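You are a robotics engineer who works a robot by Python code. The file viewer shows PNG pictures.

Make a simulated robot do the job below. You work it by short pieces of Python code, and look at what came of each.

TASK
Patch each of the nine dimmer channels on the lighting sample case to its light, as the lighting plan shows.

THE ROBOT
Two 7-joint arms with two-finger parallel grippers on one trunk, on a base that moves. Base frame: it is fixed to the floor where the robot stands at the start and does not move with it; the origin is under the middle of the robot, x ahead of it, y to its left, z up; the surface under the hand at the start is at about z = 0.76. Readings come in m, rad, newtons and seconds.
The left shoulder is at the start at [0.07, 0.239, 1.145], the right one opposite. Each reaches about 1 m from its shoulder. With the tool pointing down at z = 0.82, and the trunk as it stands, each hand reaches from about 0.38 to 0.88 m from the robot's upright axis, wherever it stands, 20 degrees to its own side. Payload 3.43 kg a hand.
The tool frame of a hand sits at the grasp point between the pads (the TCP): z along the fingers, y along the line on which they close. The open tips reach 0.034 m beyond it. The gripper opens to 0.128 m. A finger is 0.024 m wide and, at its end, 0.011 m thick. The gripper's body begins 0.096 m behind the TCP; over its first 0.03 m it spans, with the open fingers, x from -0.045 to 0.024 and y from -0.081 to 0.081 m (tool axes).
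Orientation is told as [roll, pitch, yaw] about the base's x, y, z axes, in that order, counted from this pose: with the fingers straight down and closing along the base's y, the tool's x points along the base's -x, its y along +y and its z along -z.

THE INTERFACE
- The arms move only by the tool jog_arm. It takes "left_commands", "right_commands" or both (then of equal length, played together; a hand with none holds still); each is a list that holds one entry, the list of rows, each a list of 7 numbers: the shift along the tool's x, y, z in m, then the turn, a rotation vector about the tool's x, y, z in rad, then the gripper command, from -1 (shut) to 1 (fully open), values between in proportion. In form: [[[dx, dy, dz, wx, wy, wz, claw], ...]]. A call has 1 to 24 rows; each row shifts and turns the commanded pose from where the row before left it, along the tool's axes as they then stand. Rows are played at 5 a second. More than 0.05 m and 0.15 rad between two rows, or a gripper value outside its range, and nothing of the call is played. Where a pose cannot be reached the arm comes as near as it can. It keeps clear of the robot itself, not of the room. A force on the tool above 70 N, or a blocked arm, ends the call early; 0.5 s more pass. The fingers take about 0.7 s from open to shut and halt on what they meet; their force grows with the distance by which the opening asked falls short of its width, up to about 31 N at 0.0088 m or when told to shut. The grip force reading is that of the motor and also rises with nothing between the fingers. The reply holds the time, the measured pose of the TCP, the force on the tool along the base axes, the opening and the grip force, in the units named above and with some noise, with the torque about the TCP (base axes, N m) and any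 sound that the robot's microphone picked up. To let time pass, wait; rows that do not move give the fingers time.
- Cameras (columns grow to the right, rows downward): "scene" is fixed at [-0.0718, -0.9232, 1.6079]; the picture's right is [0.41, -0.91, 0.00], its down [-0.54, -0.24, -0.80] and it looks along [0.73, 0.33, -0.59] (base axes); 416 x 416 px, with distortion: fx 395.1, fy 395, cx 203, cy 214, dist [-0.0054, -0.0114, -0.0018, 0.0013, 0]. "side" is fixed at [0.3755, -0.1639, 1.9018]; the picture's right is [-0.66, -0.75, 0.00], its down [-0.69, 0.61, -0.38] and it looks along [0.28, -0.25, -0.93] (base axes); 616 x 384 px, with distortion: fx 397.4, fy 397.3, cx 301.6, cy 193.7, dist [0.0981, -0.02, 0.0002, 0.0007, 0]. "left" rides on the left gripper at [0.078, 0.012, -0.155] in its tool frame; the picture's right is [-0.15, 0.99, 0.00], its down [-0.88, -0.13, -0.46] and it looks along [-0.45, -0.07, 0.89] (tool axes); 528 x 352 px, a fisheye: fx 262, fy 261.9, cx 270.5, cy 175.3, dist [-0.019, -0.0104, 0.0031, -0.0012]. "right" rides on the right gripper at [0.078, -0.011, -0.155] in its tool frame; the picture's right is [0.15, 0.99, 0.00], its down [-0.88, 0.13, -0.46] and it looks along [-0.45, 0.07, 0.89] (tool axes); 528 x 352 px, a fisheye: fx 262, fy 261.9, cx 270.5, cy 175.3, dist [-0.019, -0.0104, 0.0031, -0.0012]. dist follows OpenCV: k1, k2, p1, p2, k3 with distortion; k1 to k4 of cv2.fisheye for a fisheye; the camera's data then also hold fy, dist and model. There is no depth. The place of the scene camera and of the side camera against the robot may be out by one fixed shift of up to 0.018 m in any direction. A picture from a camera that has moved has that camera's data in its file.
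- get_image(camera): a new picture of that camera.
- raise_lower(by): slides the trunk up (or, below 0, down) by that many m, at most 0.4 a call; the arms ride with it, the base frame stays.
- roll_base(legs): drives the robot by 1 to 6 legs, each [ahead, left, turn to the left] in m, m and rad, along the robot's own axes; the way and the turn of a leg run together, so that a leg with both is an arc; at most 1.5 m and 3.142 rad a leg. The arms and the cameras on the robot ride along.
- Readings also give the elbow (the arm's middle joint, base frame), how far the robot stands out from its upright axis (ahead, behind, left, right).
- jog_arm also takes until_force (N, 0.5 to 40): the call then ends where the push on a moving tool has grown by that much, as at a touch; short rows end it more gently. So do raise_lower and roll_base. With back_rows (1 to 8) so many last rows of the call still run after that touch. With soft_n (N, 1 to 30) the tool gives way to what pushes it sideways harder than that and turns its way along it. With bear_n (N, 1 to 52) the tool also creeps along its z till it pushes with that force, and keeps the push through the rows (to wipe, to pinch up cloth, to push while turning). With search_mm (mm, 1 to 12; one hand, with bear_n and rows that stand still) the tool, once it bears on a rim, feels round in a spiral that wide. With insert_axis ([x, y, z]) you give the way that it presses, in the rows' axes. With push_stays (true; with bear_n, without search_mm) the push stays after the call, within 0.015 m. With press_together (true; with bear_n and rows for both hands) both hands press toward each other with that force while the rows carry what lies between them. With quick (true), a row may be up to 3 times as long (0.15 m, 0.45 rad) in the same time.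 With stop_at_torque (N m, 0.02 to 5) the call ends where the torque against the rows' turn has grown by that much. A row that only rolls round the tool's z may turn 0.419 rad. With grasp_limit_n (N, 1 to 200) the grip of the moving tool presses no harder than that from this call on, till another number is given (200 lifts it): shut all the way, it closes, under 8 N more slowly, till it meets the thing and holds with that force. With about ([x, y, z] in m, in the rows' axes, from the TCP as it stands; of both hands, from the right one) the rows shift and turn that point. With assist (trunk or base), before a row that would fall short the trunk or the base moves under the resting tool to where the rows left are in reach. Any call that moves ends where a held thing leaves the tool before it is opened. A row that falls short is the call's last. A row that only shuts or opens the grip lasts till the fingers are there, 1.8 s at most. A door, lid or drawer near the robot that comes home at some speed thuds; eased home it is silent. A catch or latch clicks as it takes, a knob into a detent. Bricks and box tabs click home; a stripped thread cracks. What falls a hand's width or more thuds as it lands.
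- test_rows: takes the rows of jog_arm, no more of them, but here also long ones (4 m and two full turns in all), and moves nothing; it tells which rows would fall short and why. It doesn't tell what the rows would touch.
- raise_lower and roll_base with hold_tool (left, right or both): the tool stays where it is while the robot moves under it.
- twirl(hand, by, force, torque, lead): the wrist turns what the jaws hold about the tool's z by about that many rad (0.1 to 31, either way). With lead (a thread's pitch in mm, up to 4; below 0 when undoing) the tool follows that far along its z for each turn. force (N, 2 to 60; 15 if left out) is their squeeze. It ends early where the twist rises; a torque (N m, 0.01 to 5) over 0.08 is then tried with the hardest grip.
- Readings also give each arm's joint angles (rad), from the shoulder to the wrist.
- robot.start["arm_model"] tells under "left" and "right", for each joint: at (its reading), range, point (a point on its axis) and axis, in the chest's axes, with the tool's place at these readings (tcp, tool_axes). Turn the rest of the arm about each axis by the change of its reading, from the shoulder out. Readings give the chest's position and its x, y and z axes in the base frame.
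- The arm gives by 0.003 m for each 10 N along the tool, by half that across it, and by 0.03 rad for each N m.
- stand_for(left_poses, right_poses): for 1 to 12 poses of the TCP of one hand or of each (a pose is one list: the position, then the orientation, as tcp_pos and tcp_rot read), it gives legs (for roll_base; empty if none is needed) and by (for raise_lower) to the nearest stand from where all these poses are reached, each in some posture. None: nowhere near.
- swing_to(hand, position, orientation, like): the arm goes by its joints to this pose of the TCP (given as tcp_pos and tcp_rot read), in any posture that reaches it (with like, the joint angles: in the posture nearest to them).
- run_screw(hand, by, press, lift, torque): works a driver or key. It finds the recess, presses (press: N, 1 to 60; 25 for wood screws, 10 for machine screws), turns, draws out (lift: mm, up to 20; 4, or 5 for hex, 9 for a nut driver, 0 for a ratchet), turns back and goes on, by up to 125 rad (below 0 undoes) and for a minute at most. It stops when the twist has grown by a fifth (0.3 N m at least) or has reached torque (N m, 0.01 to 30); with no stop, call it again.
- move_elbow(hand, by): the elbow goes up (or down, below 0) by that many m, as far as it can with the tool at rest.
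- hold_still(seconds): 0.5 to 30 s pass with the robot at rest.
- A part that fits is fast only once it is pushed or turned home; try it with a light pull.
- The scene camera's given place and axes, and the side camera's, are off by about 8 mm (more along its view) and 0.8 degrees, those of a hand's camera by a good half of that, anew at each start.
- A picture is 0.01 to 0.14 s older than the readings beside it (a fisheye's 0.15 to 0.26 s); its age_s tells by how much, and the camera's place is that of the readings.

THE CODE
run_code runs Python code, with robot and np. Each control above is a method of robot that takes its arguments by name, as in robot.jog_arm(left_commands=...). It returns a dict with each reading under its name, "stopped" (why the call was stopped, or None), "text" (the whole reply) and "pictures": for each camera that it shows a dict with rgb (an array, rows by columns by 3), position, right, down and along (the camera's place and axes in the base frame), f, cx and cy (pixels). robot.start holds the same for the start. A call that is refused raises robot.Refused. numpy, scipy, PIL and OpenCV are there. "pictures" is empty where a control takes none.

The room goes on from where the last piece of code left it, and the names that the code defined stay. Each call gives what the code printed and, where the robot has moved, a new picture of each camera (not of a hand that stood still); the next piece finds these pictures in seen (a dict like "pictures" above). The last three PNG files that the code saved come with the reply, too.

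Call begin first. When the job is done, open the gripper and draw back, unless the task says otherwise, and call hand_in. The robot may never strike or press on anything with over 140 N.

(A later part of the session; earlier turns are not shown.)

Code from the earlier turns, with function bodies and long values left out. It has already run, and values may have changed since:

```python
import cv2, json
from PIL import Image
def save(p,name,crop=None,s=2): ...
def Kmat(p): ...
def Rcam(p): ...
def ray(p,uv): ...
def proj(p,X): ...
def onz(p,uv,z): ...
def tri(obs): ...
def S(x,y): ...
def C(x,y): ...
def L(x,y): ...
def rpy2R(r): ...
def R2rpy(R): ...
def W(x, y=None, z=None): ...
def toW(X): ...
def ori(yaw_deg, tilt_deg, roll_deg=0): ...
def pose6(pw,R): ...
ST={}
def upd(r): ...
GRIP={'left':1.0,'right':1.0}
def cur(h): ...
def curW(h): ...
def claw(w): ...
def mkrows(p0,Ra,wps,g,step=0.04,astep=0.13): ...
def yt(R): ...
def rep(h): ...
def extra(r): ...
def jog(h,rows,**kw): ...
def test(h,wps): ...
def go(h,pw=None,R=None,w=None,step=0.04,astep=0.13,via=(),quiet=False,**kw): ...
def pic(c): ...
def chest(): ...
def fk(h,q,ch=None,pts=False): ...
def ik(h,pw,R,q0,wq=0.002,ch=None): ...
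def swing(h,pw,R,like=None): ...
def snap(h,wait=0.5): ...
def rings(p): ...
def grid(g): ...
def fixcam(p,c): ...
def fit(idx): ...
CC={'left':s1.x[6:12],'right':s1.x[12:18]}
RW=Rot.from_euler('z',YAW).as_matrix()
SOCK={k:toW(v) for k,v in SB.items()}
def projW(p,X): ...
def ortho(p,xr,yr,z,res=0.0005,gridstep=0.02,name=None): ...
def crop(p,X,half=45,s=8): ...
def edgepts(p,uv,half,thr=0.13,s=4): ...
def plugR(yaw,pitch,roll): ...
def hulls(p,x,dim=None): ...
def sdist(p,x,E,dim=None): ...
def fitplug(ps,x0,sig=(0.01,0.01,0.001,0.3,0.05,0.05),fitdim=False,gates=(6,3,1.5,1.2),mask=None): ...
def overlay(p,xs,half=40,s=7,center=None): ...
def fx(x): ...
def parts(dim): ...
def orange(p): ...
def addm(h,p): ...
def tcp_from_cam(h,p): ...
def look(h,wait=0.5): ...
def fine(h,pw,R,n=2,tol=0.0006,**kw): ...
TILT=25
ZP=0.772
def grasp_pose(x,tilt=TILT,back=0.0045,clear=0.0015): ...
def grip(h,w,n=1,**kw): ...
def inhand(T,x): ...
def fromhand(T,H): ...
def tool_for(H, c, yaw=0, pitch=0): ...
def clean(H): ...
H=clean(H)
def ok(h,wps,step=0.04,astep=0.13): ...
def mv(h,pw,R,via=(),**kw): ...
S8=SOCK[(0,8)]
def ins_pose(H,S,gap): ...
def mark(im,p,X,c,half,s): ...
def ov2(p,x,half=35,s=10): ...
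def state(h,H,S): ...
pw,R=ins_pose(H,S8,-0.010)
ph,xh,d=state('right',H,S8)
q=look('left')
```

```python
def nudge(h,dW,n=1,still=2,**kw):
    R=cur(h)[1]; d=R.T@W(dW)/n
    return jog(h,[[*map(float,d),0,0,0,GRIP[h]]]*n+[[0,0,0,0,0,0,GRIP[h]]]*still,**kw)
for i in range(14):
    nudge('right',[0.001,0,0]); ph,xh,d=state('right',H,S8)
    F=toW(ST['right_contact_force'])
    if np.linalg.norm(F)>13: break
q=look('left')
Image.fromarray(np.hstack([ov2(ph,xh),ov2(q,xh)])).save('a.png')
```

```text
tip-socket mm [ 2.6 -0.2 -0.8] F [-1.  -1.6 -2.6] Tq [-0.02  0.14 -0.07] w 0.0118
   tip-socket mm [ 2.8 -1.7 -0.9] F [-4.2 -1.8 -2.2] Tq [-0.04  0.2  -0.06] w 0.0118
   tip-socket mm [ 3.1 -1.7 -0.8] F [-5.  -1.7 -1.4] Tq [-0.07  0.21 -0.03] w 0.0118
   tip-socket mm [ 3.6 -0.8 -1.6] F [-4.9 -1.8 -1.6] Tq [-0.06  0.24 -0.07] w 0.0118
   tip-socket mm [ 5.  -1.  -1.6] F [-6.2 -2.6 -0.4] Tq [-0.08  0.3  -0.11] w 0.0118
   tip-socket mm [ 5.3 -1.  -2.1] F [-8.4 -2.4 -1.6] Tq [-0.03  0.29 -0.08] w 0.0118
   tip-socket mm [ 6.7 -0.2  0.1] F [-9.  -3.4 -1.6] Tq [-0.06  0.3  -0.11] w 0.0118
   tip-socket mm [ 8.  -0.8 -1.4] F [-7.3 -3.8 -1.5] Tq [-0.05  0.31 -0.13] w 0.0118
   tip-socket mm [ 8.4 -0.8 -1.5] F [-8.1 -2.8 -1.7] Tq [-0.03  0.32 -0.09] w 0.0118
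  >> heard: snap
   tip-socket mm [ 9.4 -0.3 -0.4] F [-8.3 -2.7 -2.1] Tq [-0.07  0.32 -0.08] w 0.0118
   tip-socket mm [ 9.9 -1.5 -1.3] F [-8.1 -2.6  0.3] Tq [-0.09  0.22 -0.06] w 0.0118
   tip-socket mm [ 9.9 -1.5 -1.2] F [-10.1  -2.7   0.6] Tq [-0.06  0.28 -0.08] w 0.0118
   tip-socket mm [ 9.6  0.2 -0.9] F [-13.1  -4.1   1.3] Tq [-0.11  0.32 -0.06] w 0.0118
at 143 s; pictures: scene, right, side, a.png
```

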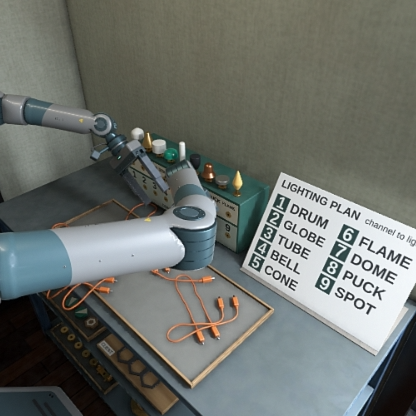

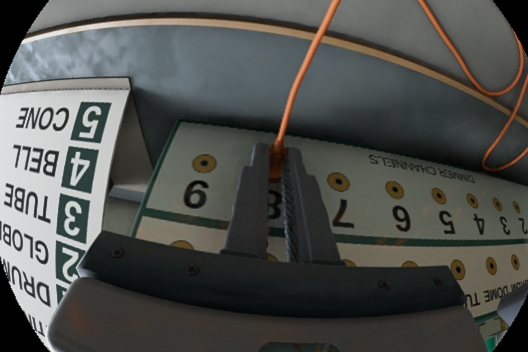

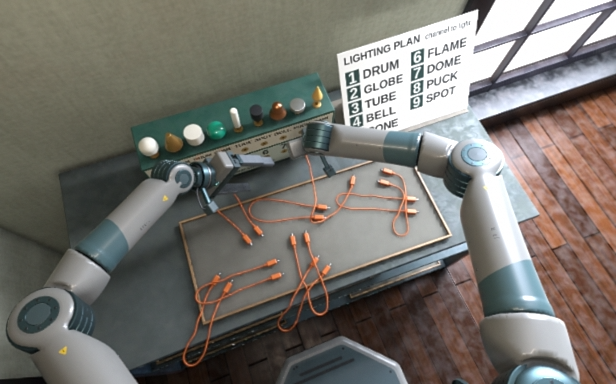

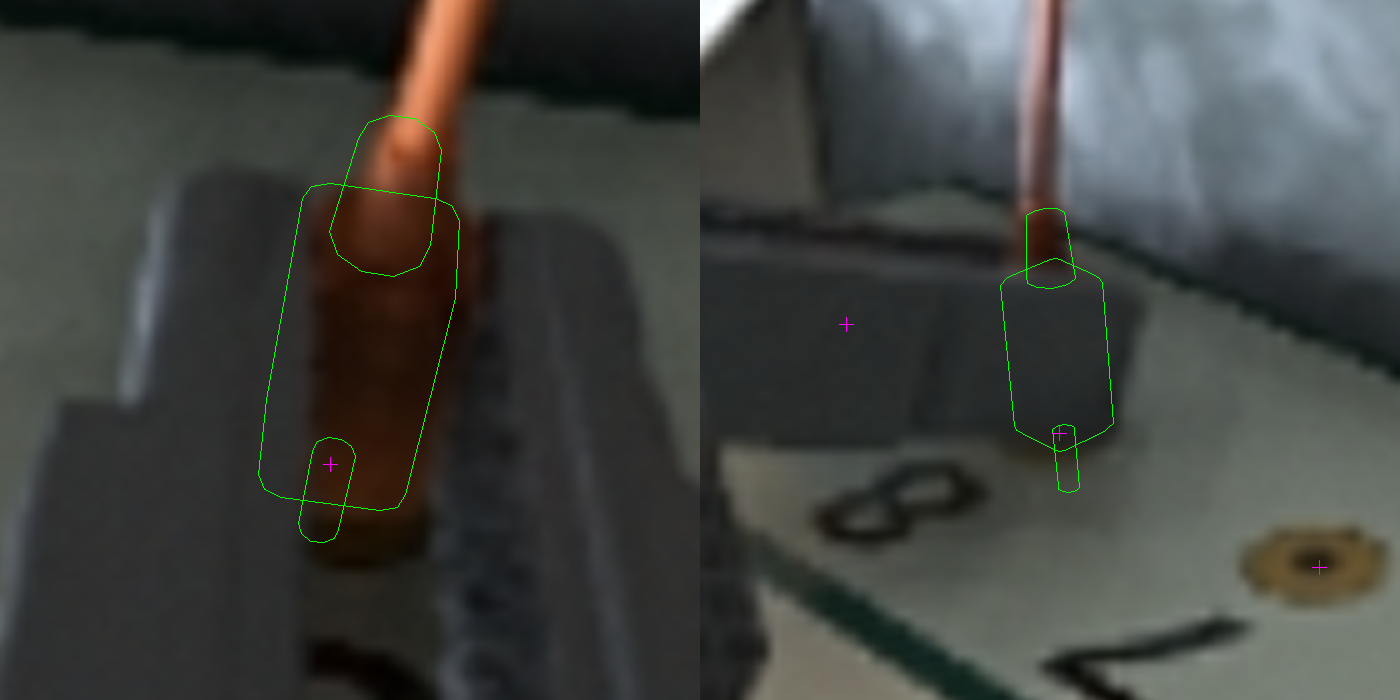

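```python
nudge('right',[-0.003,0,0]); state('right',H,S8)
grip('right',0.028); 
Rr=cur('right')[1]; pw=curW('right')
go('right',pw+[-0.02,0,0.045],Rr,step=0.01)
q=look('left'); ph=look('right')
xs8=np.r_[S8-[0.013,0,0],0,0,0]
Image.fromarray(np.hstack([ov2(ph,xs8),ov2(q,xs8)])).save('a.png')
mv('left',[0.72,0.22,1.05],ori(0,10),via=[([0.82,0.07,0.98],ori(0,10,-10))],w=0.128)
mv('right',[0.78,-0.28,0.95],ori(0,5),w=0.128); p=look('right')
ortho(p,(0.55,1.0),(-0.55,-0.05),0.772,0.0004,0.05,'b.png');
```

```text
tip-socket mm [ 9.5 -1.2  0.3] F [-5.3 -2.7 -2.7] Tq [-0.07  0.25 -0.04] w 0.0118
right W [ 0.9272 -0.231   0.8907] ytr [-0.2 25.2 -0.2] F [-0.1  0.8  0.7] w 0.0279 g 0.0 q [ 1.44  0.51 -1.64  1.52 -2.08  1.23 -2.  ] el [ 0.62 -0.5   1.16] stop None
left W [0.7195 0.2219 1.049 ] ytr [ 0.1 10.3 -0.2] F [-0.5  0.2  0.5] w 0.1282 g 0.1 q [ 2.1   0.94 -2.05  2.06 -1.48  1.3  -2.1 ] el [0.47 0.49 1.33] stop None
right W [ 0.779  -0.2834  0.9499] ytr [0.4 5.  0.3] F [0.5 0.5 0.7] w 0.1281 g 0.0 q [ 1.54  0.71 -1.57  1.84 -1.68  1.51 -2.  ] el [ 0.58 -0.58  1.19] stop None
at 153 s; pictures: scene, right, left, side, a.png, b.png
```

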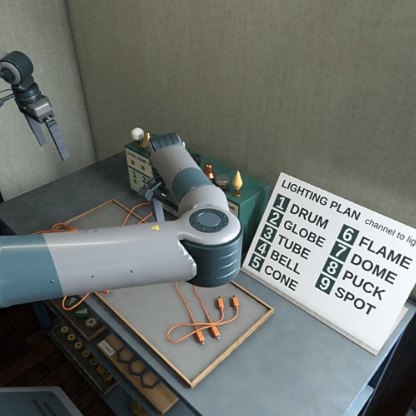

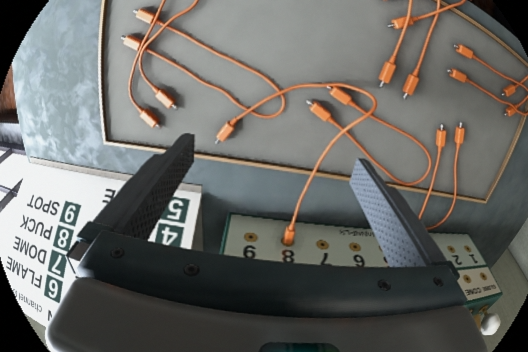

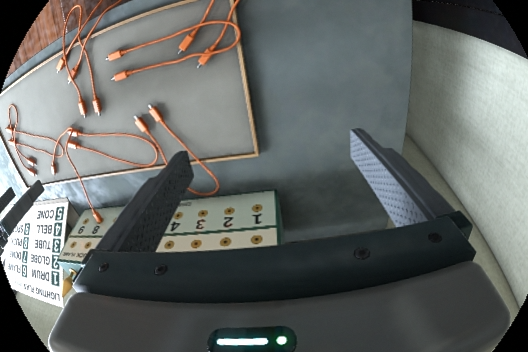

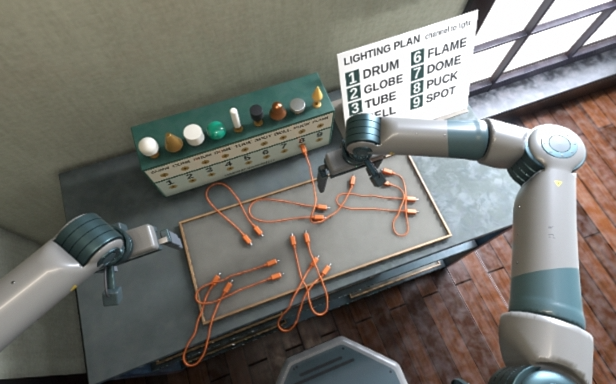

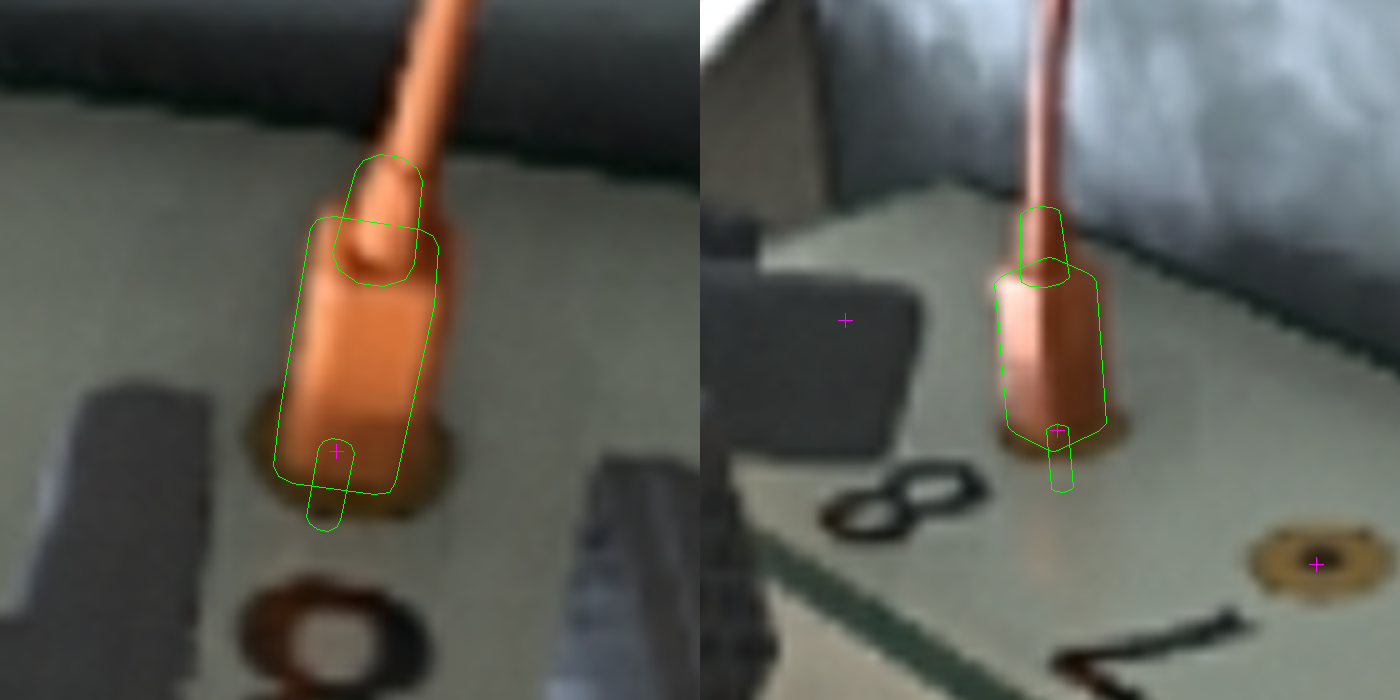

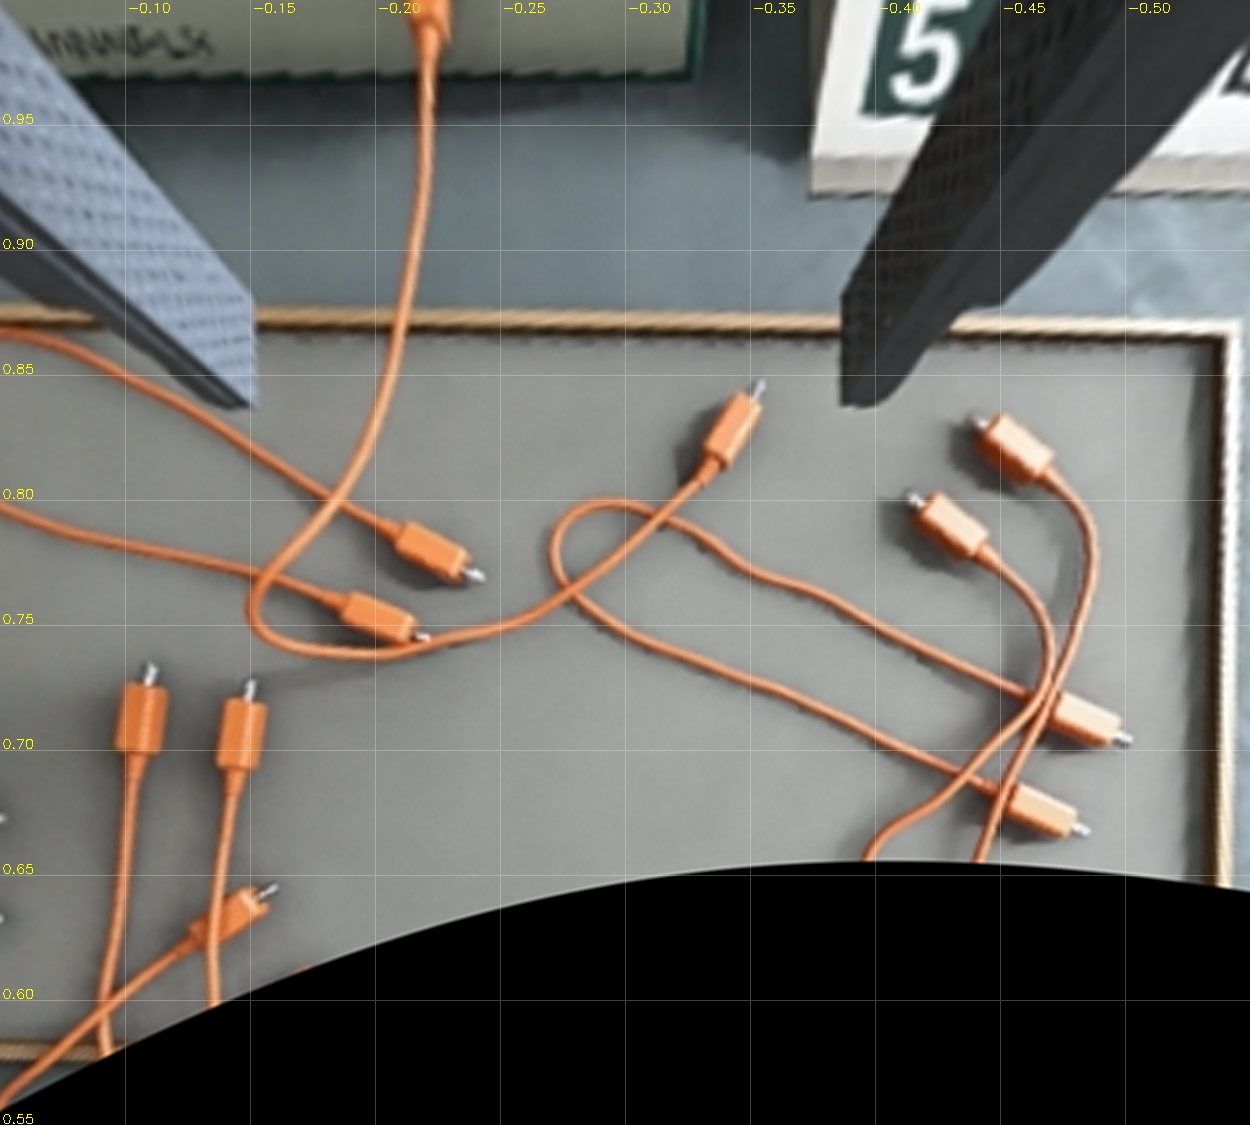

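```python
HELD={}
def hover(h,x0,yaw=None,tilt=TILT,extra_views=(),via=(),hh=0.028,w=0.03,free=False):
    x0=np.r_[x0[0],x0[1],ZP,np.radians(x0[2]),0,0] if len(x0)==3 else np.array(x0)
    pw,R=grasp_pose(x0,tilt)
    mv(h,pw+[0,0,hh],R,via=list(via)+[(pw+[0,0,hh+0.05],R)],w=w,quiet=True); p=look(h); rep(h)
    x,e,n=fitplug([p],x0,sig=(0.01,0.01,0.0005,0.3,0.02,0.05),gates=(8,5,3,1.5,1.2)); print('rear view',fx(x),round(e,2),n)
    ims=[overlay(p,x,40,7)]
    if extra_views:
        ps=[p]+list(extra_views); x2,e,n=fitplug(ps,x,sig=(0.01,0.01,0.005,0.3,0.15,0.15),gates=(4,3,1.5,1.2)); print('all views',fx(x2),round(e,2),n)
        if free: x=x2; ims=[overlay(p,x,40,7)]
        ims+=[overlay(q,x,28,10) for q in extra_views]
    Image.fromarray(np.hstack(ims)).save('a.png'); return x
def pick(h,x,tilt=TILT,lift=0.05,clear=0.0015):
    pw,R=grasp_pose(x,tilt,clear=clear)
    go(h,pw+[0,0,0.010],R,step=0.01,quiet=True,until_force=6); p=fine(h,pw+[0,0,0.010],R,n=1,tol=0.001)
    go(h,pw,R,step=0.003,until_force=4,quiet=True); p=look(h); rep(h)
    x1,e,n=fitplug([p],x,sig=(0.003,0.003,0.0003,0.1,0.01,0.01),gates=(3,1.5,1.2)); print('  low view',fx(x1),round(e,2),n)
    H=inhand(p['T'],np.r_[x1[:4],x[4:]]); print('  in hand',H[0])
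    grip(h,0); rep(h)
    go(h,curW(h)+[0,0,lift],R,step=0.015,quiet=True); ph=look(h); rep(h)
    H=clean(H); HELD[h]=H
    Image.fromarray(np.hstack([overlay(p,x1,35,8),overlay(ph,fromhand(ph['T'],H),35,8)])).save('b.png')
    assert 0.0105<ST[h+'_gripper_width']<0.0135
    return H
def approach(h,key,via=(),gap0=0.02,drop=0.03):
    H=HELD[h]; S=SOCK[key]
    pw,R=ins_pose(H,S,gap0)
    mv(h,pw,R,via=list(via)+[(pw+[-0.01,0,drop],R)],step=0.025,astep=0.1,quiet=True)
    pw,R=ins_pose(H,S,0.004); go(h,pw,R,step=0.008,quiet=True); ph=fine(h,pw,R,n=1,tol=0.0012); rep(h)
    return ph
def push(h,key):
    H=HELD[h]; S=SOCK[key]; snapd=False
    r=nudge(h,[0.009,0,0],n=6,still=0,until_force=4); p,x,d=state(h,H,S)
    return p,x,d
def seat(h,key,fmax=13,nmax=12):
    H=HELD[h]; S=SOCK[key]; snapd=False; F=np.zeros(3)
    for i in range(nmax):
        lat=np.clip(F*[0,0.00012,0.00012],-0.0005,0.0005)
        r=nudge(h,np.array([0.0015,0,0])+lat); snapd|='snap' in r['text']; p,x,d=state(h,H,S)
        F=toW(ST[h+'_contact_force'])
        if -F[0]>fmax or np.linalg.norm(F)>20 or d[0]>0.014: break
    return snapd,p,x,d
def release(h,key,name='c.png'):
    nudge(h,[-0.003,0,0]); grip(h,0.028); Rr=cur(h)[1]
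    go(h,curW(h)+[-0.02,0,0.045],Rr,step=0.01,quiet=True); ph=look(h)
    xs=np.r_[SOCK[key]-[0.013,0,0],0,0,0]; x,e,n=fitplug([ph],xs,sig=(0.005,0.005,0.0003,0.1,0.02,0.1),gates=(3,1.5,1.2)); print('  seated plug',np.round((x[:3]-xs[:3])*1000,1),np.round(np.degrees(x[3:]),1),round(e,2))
    Image.fromarray(ov2(ph,xs,35,8)).save(name); HELD.pop(h,None)
x=hover('right',[0.828,-0.343,-28],extra_views=[p])
```

```text
right W [ 0.8147 -0.3315  0.831 ] ytr [-28.1  25.3  -0. ] F [-0.4 -0.   0. ] w 0.0296 g 0.1 q [ 1.35  0.72 -1.71  1.86 -2.26  1.42 -1.37] el [ 0.58 -0.58  1.13] stop None
rear view [ 0.8287 -0.3424  0.772 ] ypr [-31.7   0.   -3.6] 0.38 [156]
all views [ 0.8254 -0.3409  0.7758] ypr [-31.1  -4.   -1.6] 0.4 [152, 96]
at 156 s; pictures: scene, right, side, a.png
```

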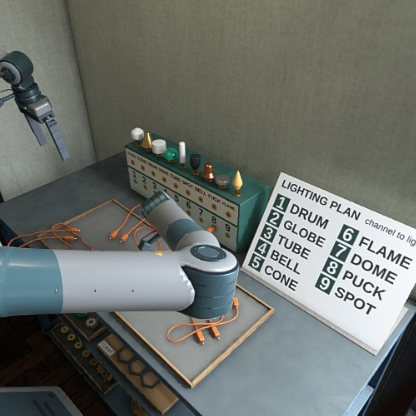

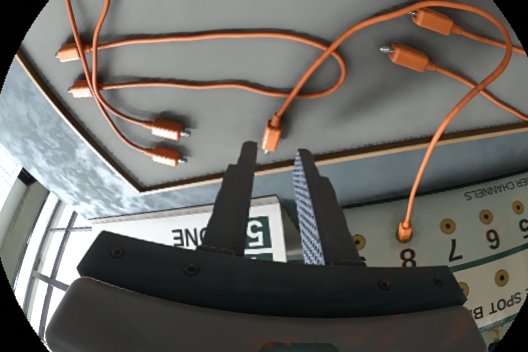

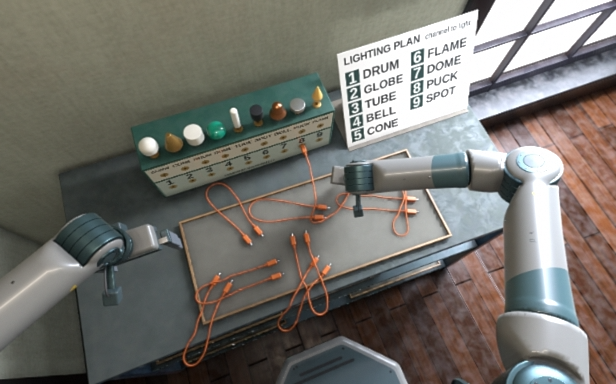

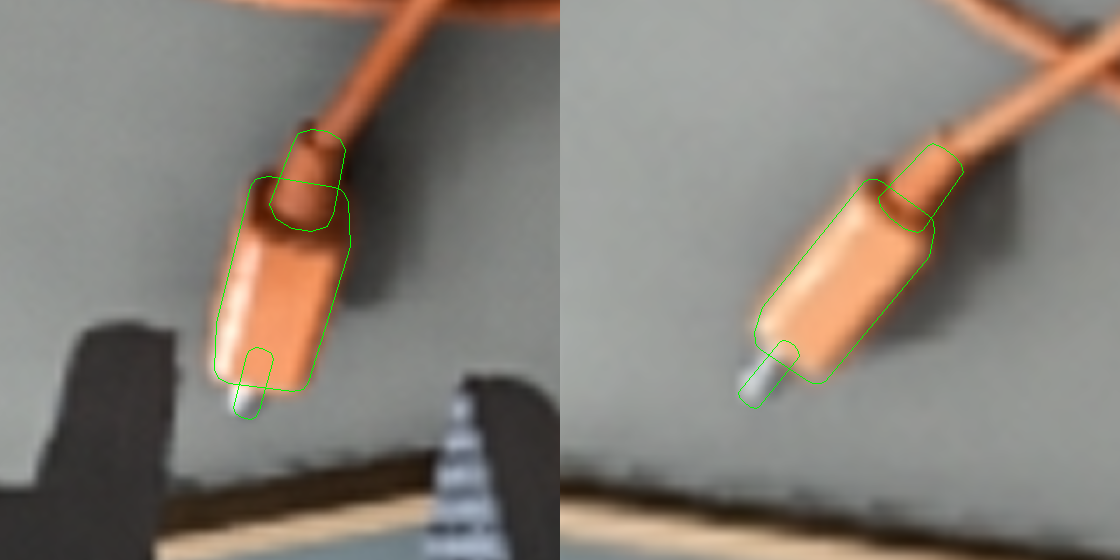

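```python
H=pick('right',x)
ph=approach('right',(1,8),via=[tool_for(H,[0.87,-0.28,0.88],-10)])
p,xh,d=push('right',(1,8))
Image.fromarray(np.hstack([ov2(ph,fromhand(ph['T'],H),35,8),ov2(p,xh,35,8)])).save('a.png')
```

```text
right W [ 0.8138 -0.3333  0.8037] ytr [-31.7  25.3   0.4] F [ 0.1  1.  -0.5] w 0.0296 g 0.0 q [ 1.3   0.7  -1.72  1.82 -2.3   1.41 -1.3 ] el [ 0.57 -0.57  1.11] stop None
  low view [ 0.8288 -0.3426  0.772 ] ypr [-32.   -0.   -3.5] 0.39 [146]
  in hand [-0.0023 -0.0002  0.0362]
right W [ 0.8147 -0.3335  0.8037] ytr [-31.7  25.2   0.4] F [ 0.7 -0.2 -0.2] w 0.0116 g 31.0 q [ 1.31  0.7  -1.72  1.82 -2.3   1.41 -1.31] el [ 0.57 -0.57  1.11] stop None
right W [ 0.8125 -0.3331  0.8531] ytr [-31.6  25.1  -0.2] F [-0.1 -0.1  0.6] w 0.0116 g 30.8 q [ 1.38  0.72 -1.69  1.88 -2.22  1.48 -1.32] el [ 0.58 -0.58  1.14] stop None
right W [ 0.9302 -0.2318  0.9262] ytr [-0.2 25.1 -0.1] F [0.1 0.4 0.1] w 0.0116 g 30.6 q [ 1.5   0.51 -1.63  1.53 -2.03  1.26 -2.02] el [ 0.63 -0.5   1.18] stop None
  >> stopped in row 6 (right hand): the force on the tool changed by as much as was asked; the commanded pose now lies on the row's line, as far along as the tool got
   tip-socket mm [2.4 0.6 1.1] F [-2.1 -0.1 -0.8] Tq [-0.01  0.07 -0.02] w 0.0116
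at 170 s; pictures: scene, right, side, b.png, a.png
```

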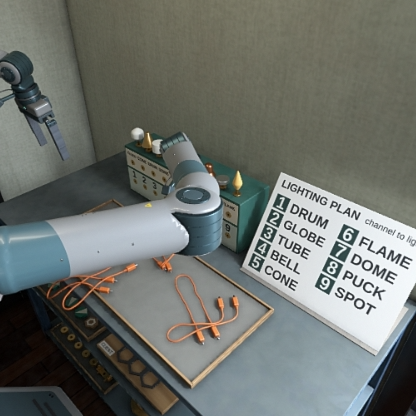

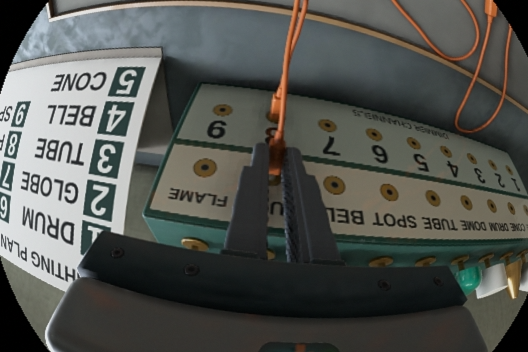

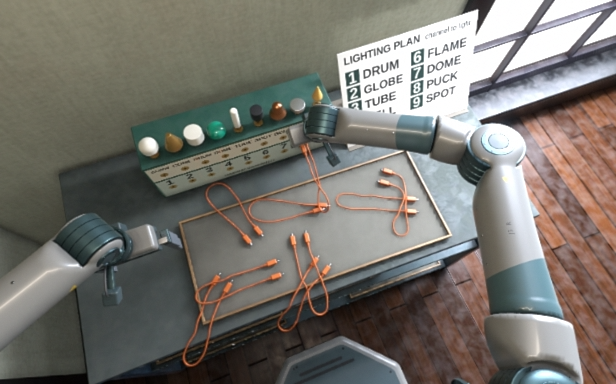

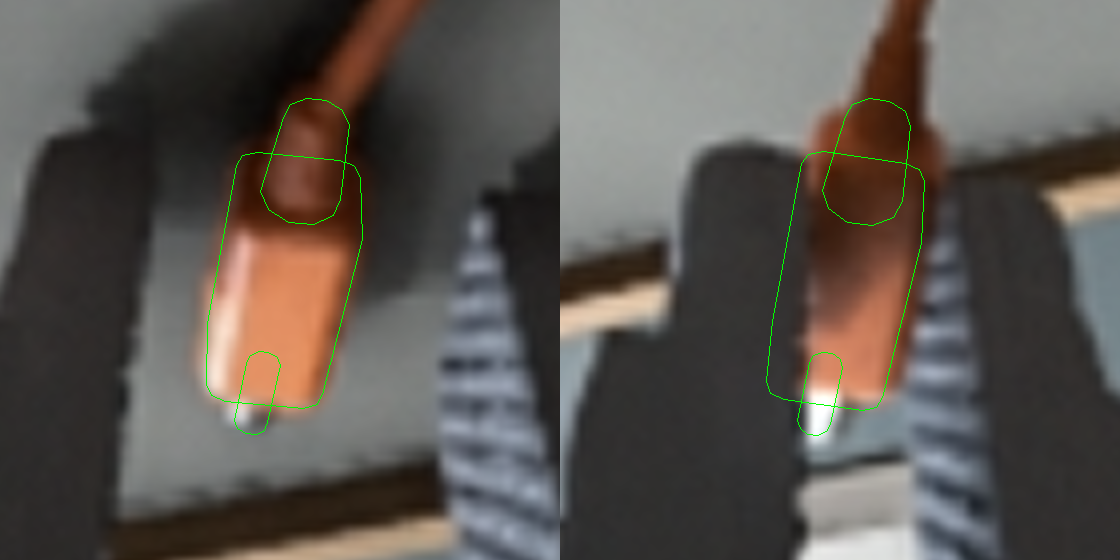

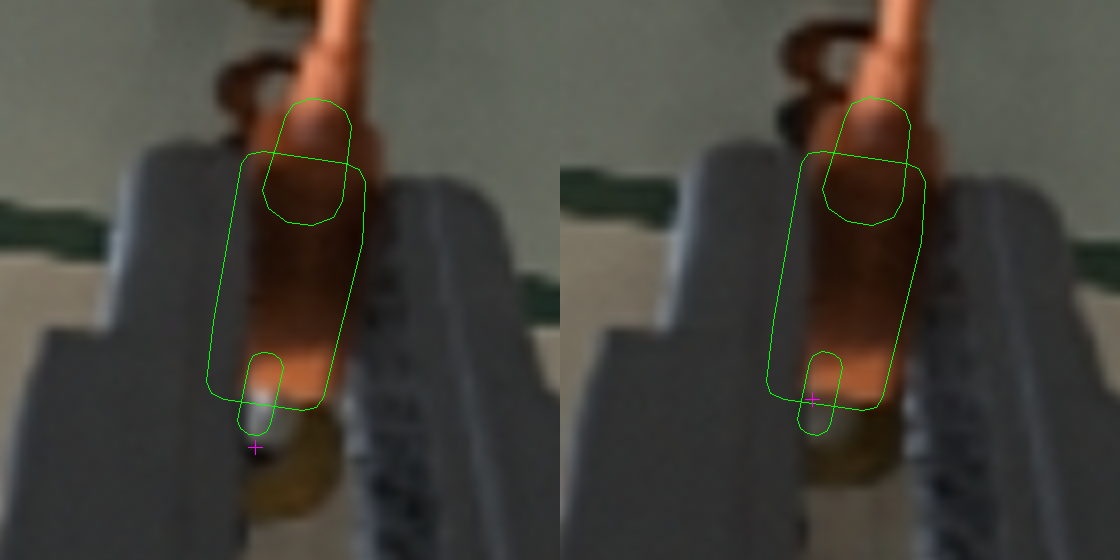

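```python
nudge('right',[-0.02,0,0],n=4,still=0)
mv('right',[0.86,-0.20,0.93],ori(0,25),step=0.02); ph=look('right')
mv('left',[0.86,-0.05,0.92],ori(10,0,-62),via=[([0.82,0.09,0.98],ori(0,10,-10))],w=0.10); q=look('left')
xh=fromhand(ph['T'],H); print(fx(xh))
Image.fromarray(np.hstack([overlay(ph,xh,35,10),overlay(q,xh,35,10)])).save('a.png')
```

```text
right W [ 0.8627 -0.2003  0.9306] ytr [-0.  25.1 -0.1] F [-0.1  0.1  0.3] w 0.0116 g 30.7 q [ 1.5   0.53 -1.64  1.77 -2.08  1.35 -1.82] el [ 0.62 -0.51  1.18] stop None
left W [ 0.8593 -0.0501  0.9206] ytr [ 10.1   0.  -62.1] F [ 0.5 -0.4 -0.2] w 0.1001 g 0.1 q [ 1.23  0.62 -1.48  1.46 -0.92  0.63 -2.67] el [0.57 0.38 1.09] stop None
[ 0.8789 -0.201   0.898 ] ypr [-0.  -0.3  0. ]
at 177 s; pictures: scene, right, left, side, a.png
```

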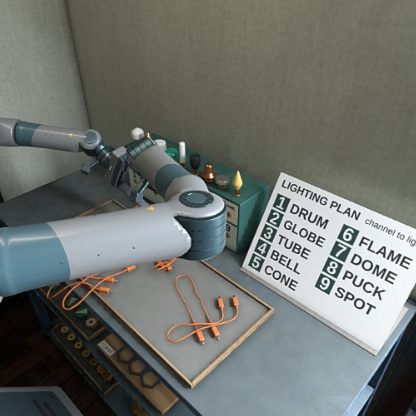

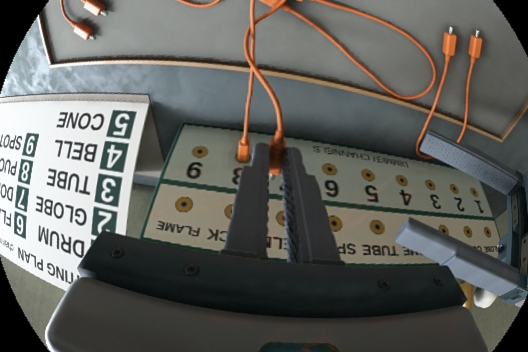

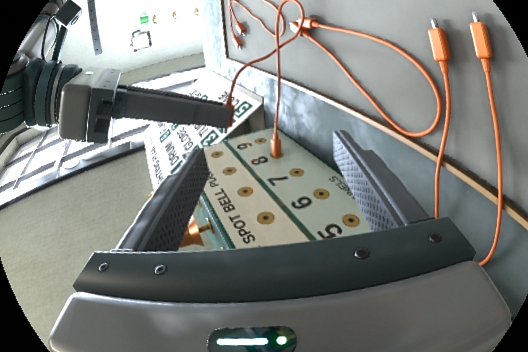

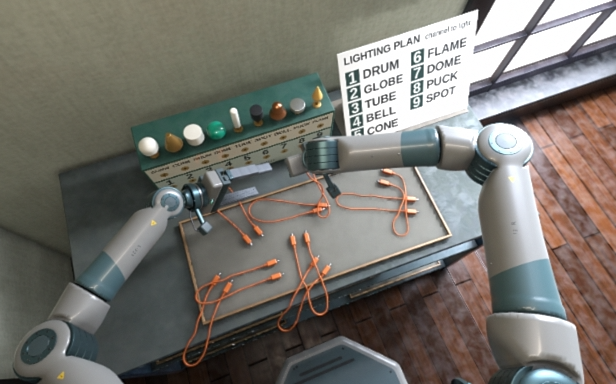

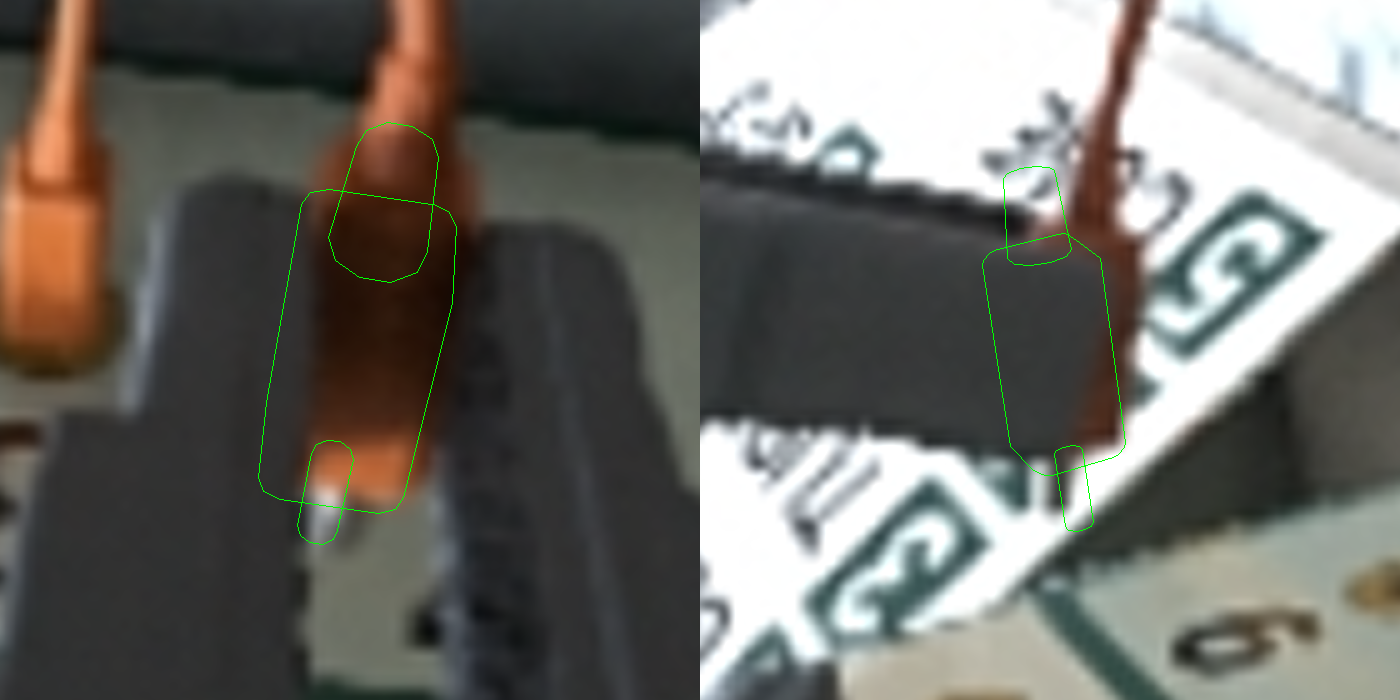

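```python
mv('left',[0.72,0.22,1.05],ori(0,10),via=[([0.82,0.09,0.98],ori(0,10,-10))],w=0.128)
mv('right',[0.815,-0.33,0.83],ori(-30,7),via=[([0.84,-0.29,0.90],ori(-15,15))],step=0.02)
go('right',[0.815,-0.33,0.80],ori(-30,7),step=0.003,until_force=2.5)
grip('right',0.03)
go('right',[0.815,-0.33,0.84],ori(-30,7),step=0.015); pa=look('right')
mv('right',[0.81,-0.32,0.85],ori(35,15),w=0.09); pb=look('right')
ortho(pb,(0.70,0.92),(-0.45,-0.2),0.772,0.0003,0.02,'b.png');
```

```text
left W [0.719  0.2187 1.0485] ytr [-0.  10.   0.3] F [ 0.  -0.9 -0.7] w 0.1279 g 0.1 q [ 2.1   0.94 -2.06  2.07 -1.48  1.3  -2.09] el [0.47 0.48 1.34] stop None
right W [ 0.8147 -0.3314  0.8302] ytr [-29.9   7.2   0.2] F [-1.  -0.4  0. ] w 0.0116 g 30.9 q [ 1.35  0.71 -1.62  1.66 -1.88  1.38 -1.61] el [ 0.58 -0.57  1.13] stop None
  >> stopped in row 9 (right hand): the force on the tool changed by as much as was asked; the commanded pose now lies on the row's line, as far along as the tool got
right W [ 0.8138 -0.3309  0.8114] ytr [-29.9   7.2   0.1] F [ 0.1 -0.6  0.5] w 0.0116 g 31.0 q [ 1.32  0.7  -1.63  1.65 -1.91  1.36 -1.61] el [ 0.58 -0.57  1.12] stop stopped in row 9 (right hand): the force on the tool changed by as much as was asked; the commanded pose now lies on the row's line, as far along as the tool got
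right W [ 0.8158 -0.3287  0.8395] ytr [-29.9   6.9  -0.1] F [-0.7  0.7 -0.6] w 0.0298 g 0.1 q [ 1.36  0.7  -1.61  1.66 -1.87  1.4  -1.61] el [ 0.58 -0.57  1.14] stop None
right W [ 0.809  -0.3227  0.8487] ytr [35.  15.2 -0.1] F [0.4 0.7 0. ] w 0.09 g 0.1 q [ 1.38  0.83 -1.65  1.78 -1.86  1.14 -2.73] el [ 0.54 -0.62  1.15] stop None
at 190 s; pictures: scene, right, left, side, b.png
```

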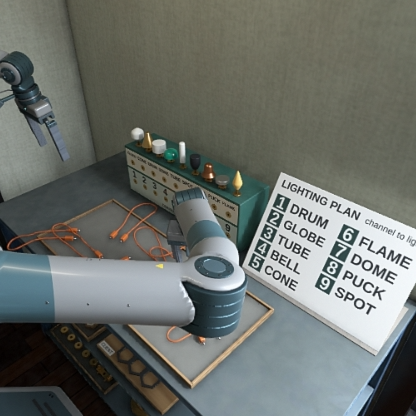

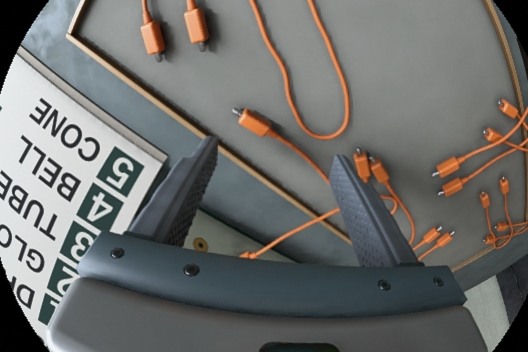

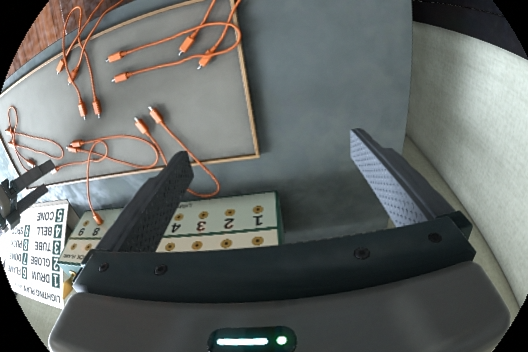

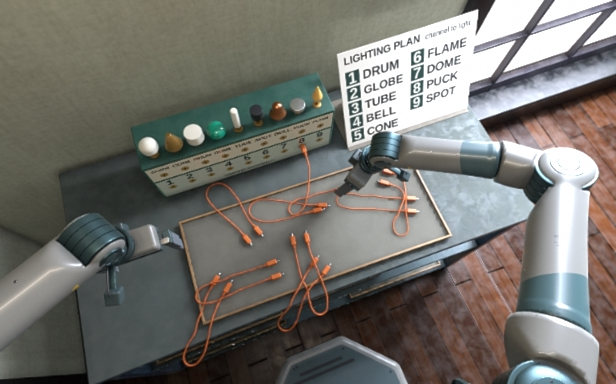

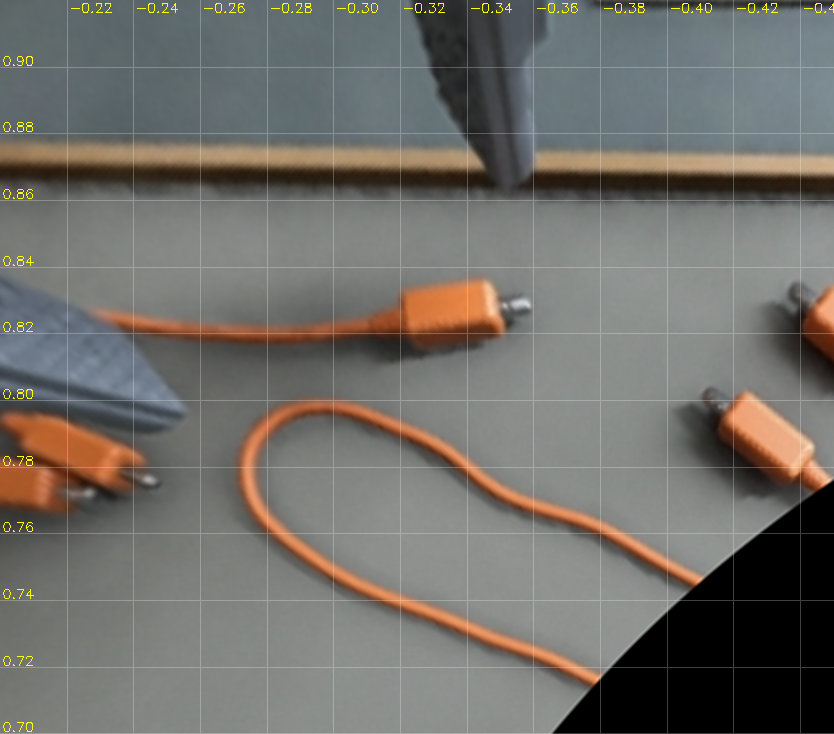

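```python
TILT=22
hover.__defaults__=(None,22,(),(),0.028,0.03,False)
x=hover('right',[0.826,-0.336,-80],extra_views=[pb],via=[([0.81,-0.32,0.88],ori(-20,15))])
```

```text
right W [ 0.8232 -0.3194  0.8301] ytr [-80.2  22.    0. ] F [ 0.4 -0.4  0.1] w 0.0296 g 0.1 q [ 1.3   0.52 -1.57  1.54 -2.05  1.72 -0.69] el [ 0.61 -0.5   1.11] stop None
rear view [ 0.8265 -0.3361  0.772 ] ypr [-82.3  -0.    0.4] 0.43 [134]
all views [ 0.8264 -0.3354  0.7715] ypr [-82.2   1.5   0.2] 0.42 [139, 172]
at 195 s; pictures: scene, right, side, a.png
```

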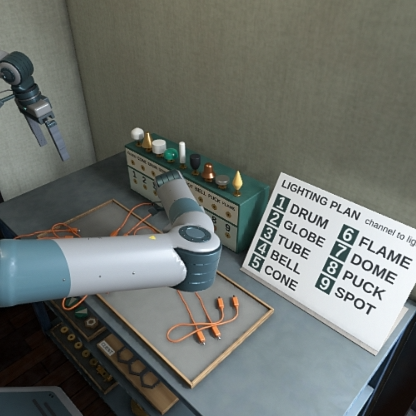

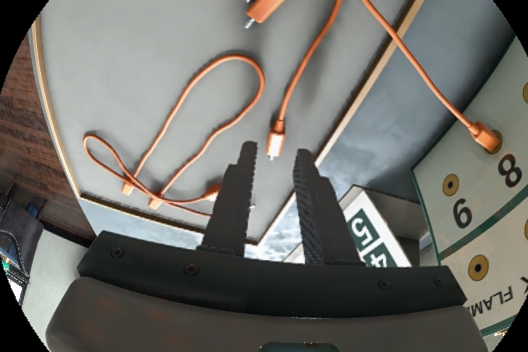

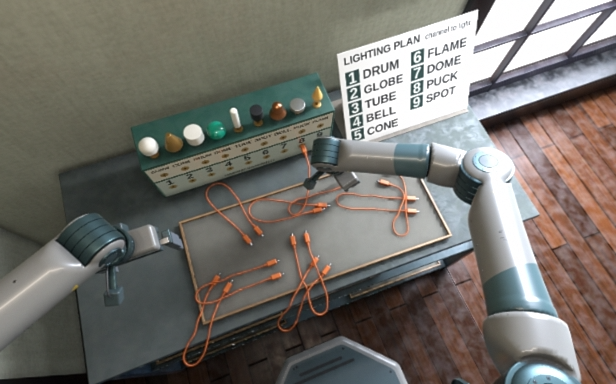

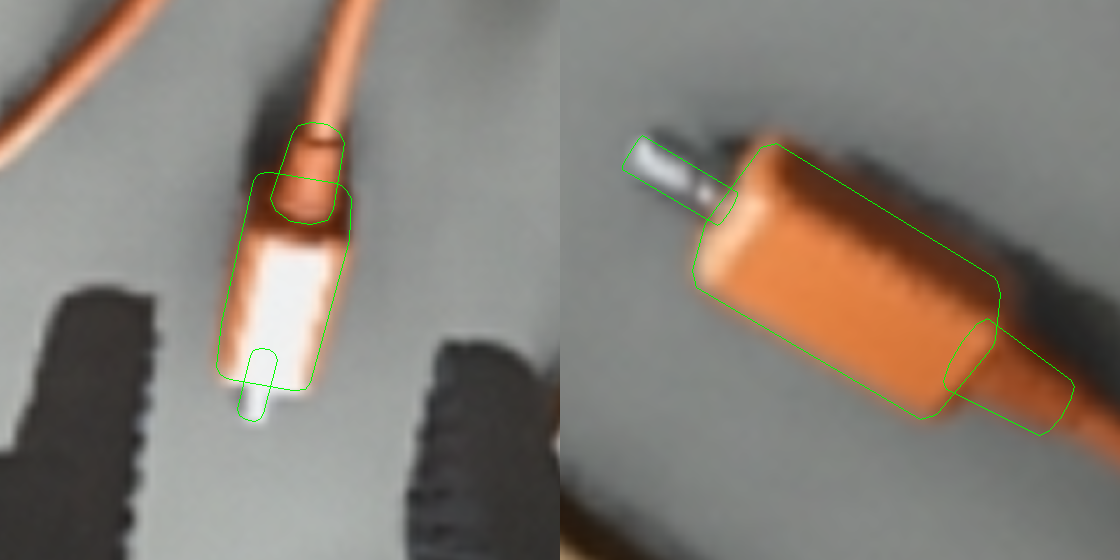

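```python
def pick(h,x,tilt=22,lift=0.05,back=0.004,fz=2.0):
    pw,R=grasp_pose(x,tilt,back=back,clear=0.0)
    go(h,pw+[0,0,0.012],R,step=0.01,quiet=True); p=look(h)
    x1,e,n=fitplug([p],x,sig=(0.003,0.003,0.0003,0.1,0.01,0.03),gates=(3,1.5,1.2))
    pw,R=grasp_pose(x1,tilt,back=back,clear=0.0)
    go(h,pw+[0,0,0.003],R,step=0.003,until_force=5,quiet=True)
    for i in range(9):
        nudge(h,[0,0,-0.0008],still=2)
        if ST[h+'_contact_force'][2]>fz: break
    p=look(h); rep(h); print('  steps',i+1,'z over nominal mm',round((curW(h)[2]-pw[2])*1000,1))
    x1,e,n=fitplug([p],x1,sig=(0.003,0.003,0.0003,0.1,0.01,0.03),gates=(3,1.5,1.2)); print('  low view',fx(x1),round(e,2),n)
    H=inhand(p['T'],np.r_[x1[:4],x[4],0]); print('  in hand',H[0])
    grip(h,0); pg=look(h); rep(h)
    go(h,curW(h)+[0,0,lift],R,step=0.012,quiet=True); ph=look(h); rep(h)
    H=clean(H); HELD[h]=H
    Image.fromarray(np.hstack([overlay(p,x1,32,8),overlay(pg,fromhand(pg['T'],H),32,8),overlay(ph,fromhand(ph['T'],H),32,8)])).save('b.png')
    assert 0.0105<ST[h+'_gripper_width']<0.0135
    return H
H=pick('right',x)
```

```text
right W [ 0.8246 -0.3217  0.8028] ytr [-82.3  22.   -0.1] F [-0.2  0.3  3.9] w 0.0291 g 0.0 q [ 1.27  0.51 -1.58  1.49 -2.07  1.69 -0.68] el [ 0.61 -0.5   1.09] stop None
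  steps 4 z over nominal mm 0.8
  low view [ 0.8267 -0.3374  0.772 ] ypr [-83.2  -0.    0.2] 0.53 [143]
  in hand [-0.0031 -0.      0.0345]
right W [ 0.8243 -0.3217  0.8019] ytr [-82.2  21.7   0.2] F [0.3 0.1 2.5] w 0.0121 g 30.9 q [ 1.27  0.51 -1.58  1.49 -2.07  1.68 -0.68] el [ 0.61 -0.5   1.09] stop None
right W [ 0.8266 -0.321   0.8528] ytr [-82.7  22.   -0.2] F [ 0.8  0.1 -0.9] w 0.0121 g 30.9 q [ 1.33  0.52 -1.56  1.54 -2.01  1.76 -0.67] el [ 0.61 -0.51  1.12] stop None
at 204 s; pictures: scene, right, side, b.png
```

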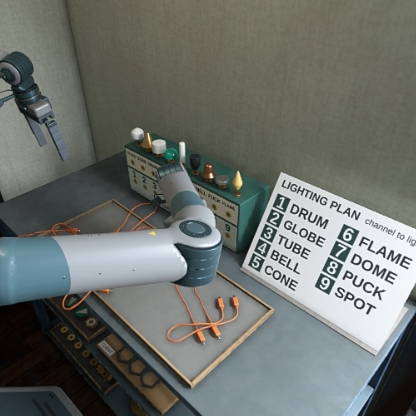

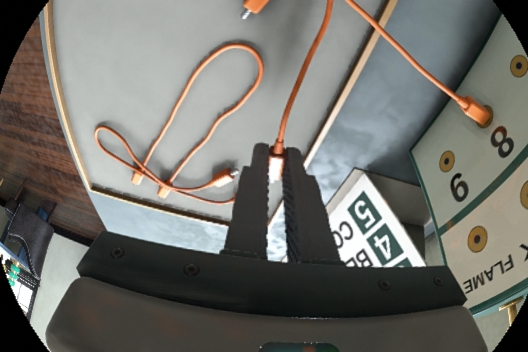

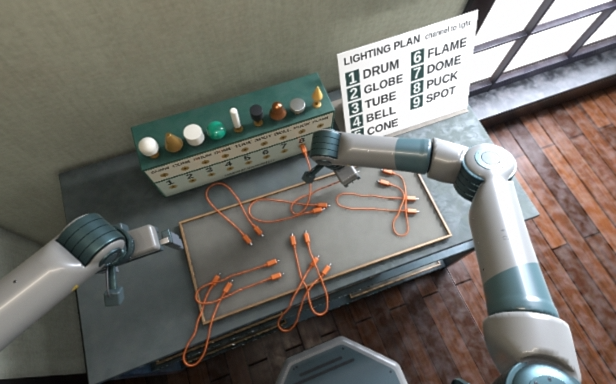

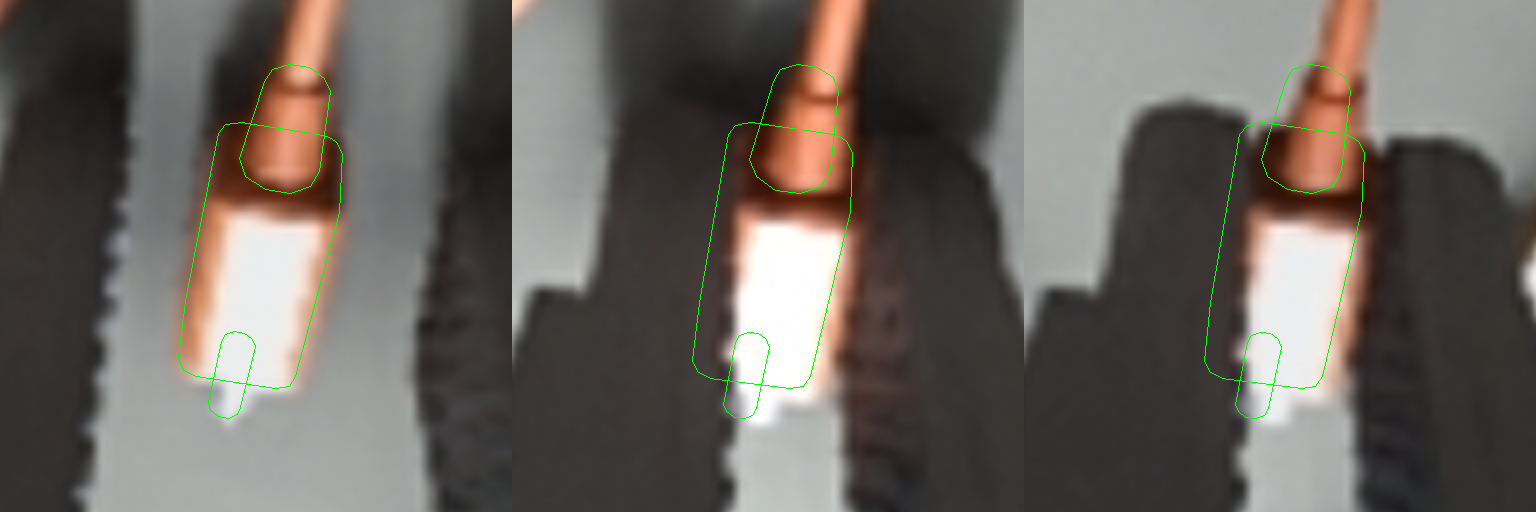

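```python
CC['right']=CC['right']+np.array([-0.0013,0,0,0,0,0])
ph=approach('right',(1,8),via=[tool_for(H,[0.86,-0.29,0.87],-40)])
p,xh,d=push('right',(1,8))
Image.fromarray(np.hstack([ov2(ph,fromhand(ph['T'],H),35,8),ov2(p,xh,35,8)])).save('a.png')
```

```text
right W [ 0.9311 -0.2305  0.9258] ytr [ 0.3 22.   0.1] F [ 0.1  0.8 -0.3] w 0.0121 g 31.5 q [ 1.48  0.5  -1.6   1.47 -1.98  1.29 -2.09] el [ 0.63 -0.49  1.17] stop None
  >> stopped in row 6 (right hand): the force on the tool changed by as much as was asked; the commanded pose now lies on the row's line, as far along as the tool got
   tip-socket mm [ 2.9 -0.9 -2.1] F [ 0.2 -1.5 -3.4] Tq [-0.09  0.07 -0.05] w 0.0121
at 213 s; pictures: scene, right, side, a.png
```

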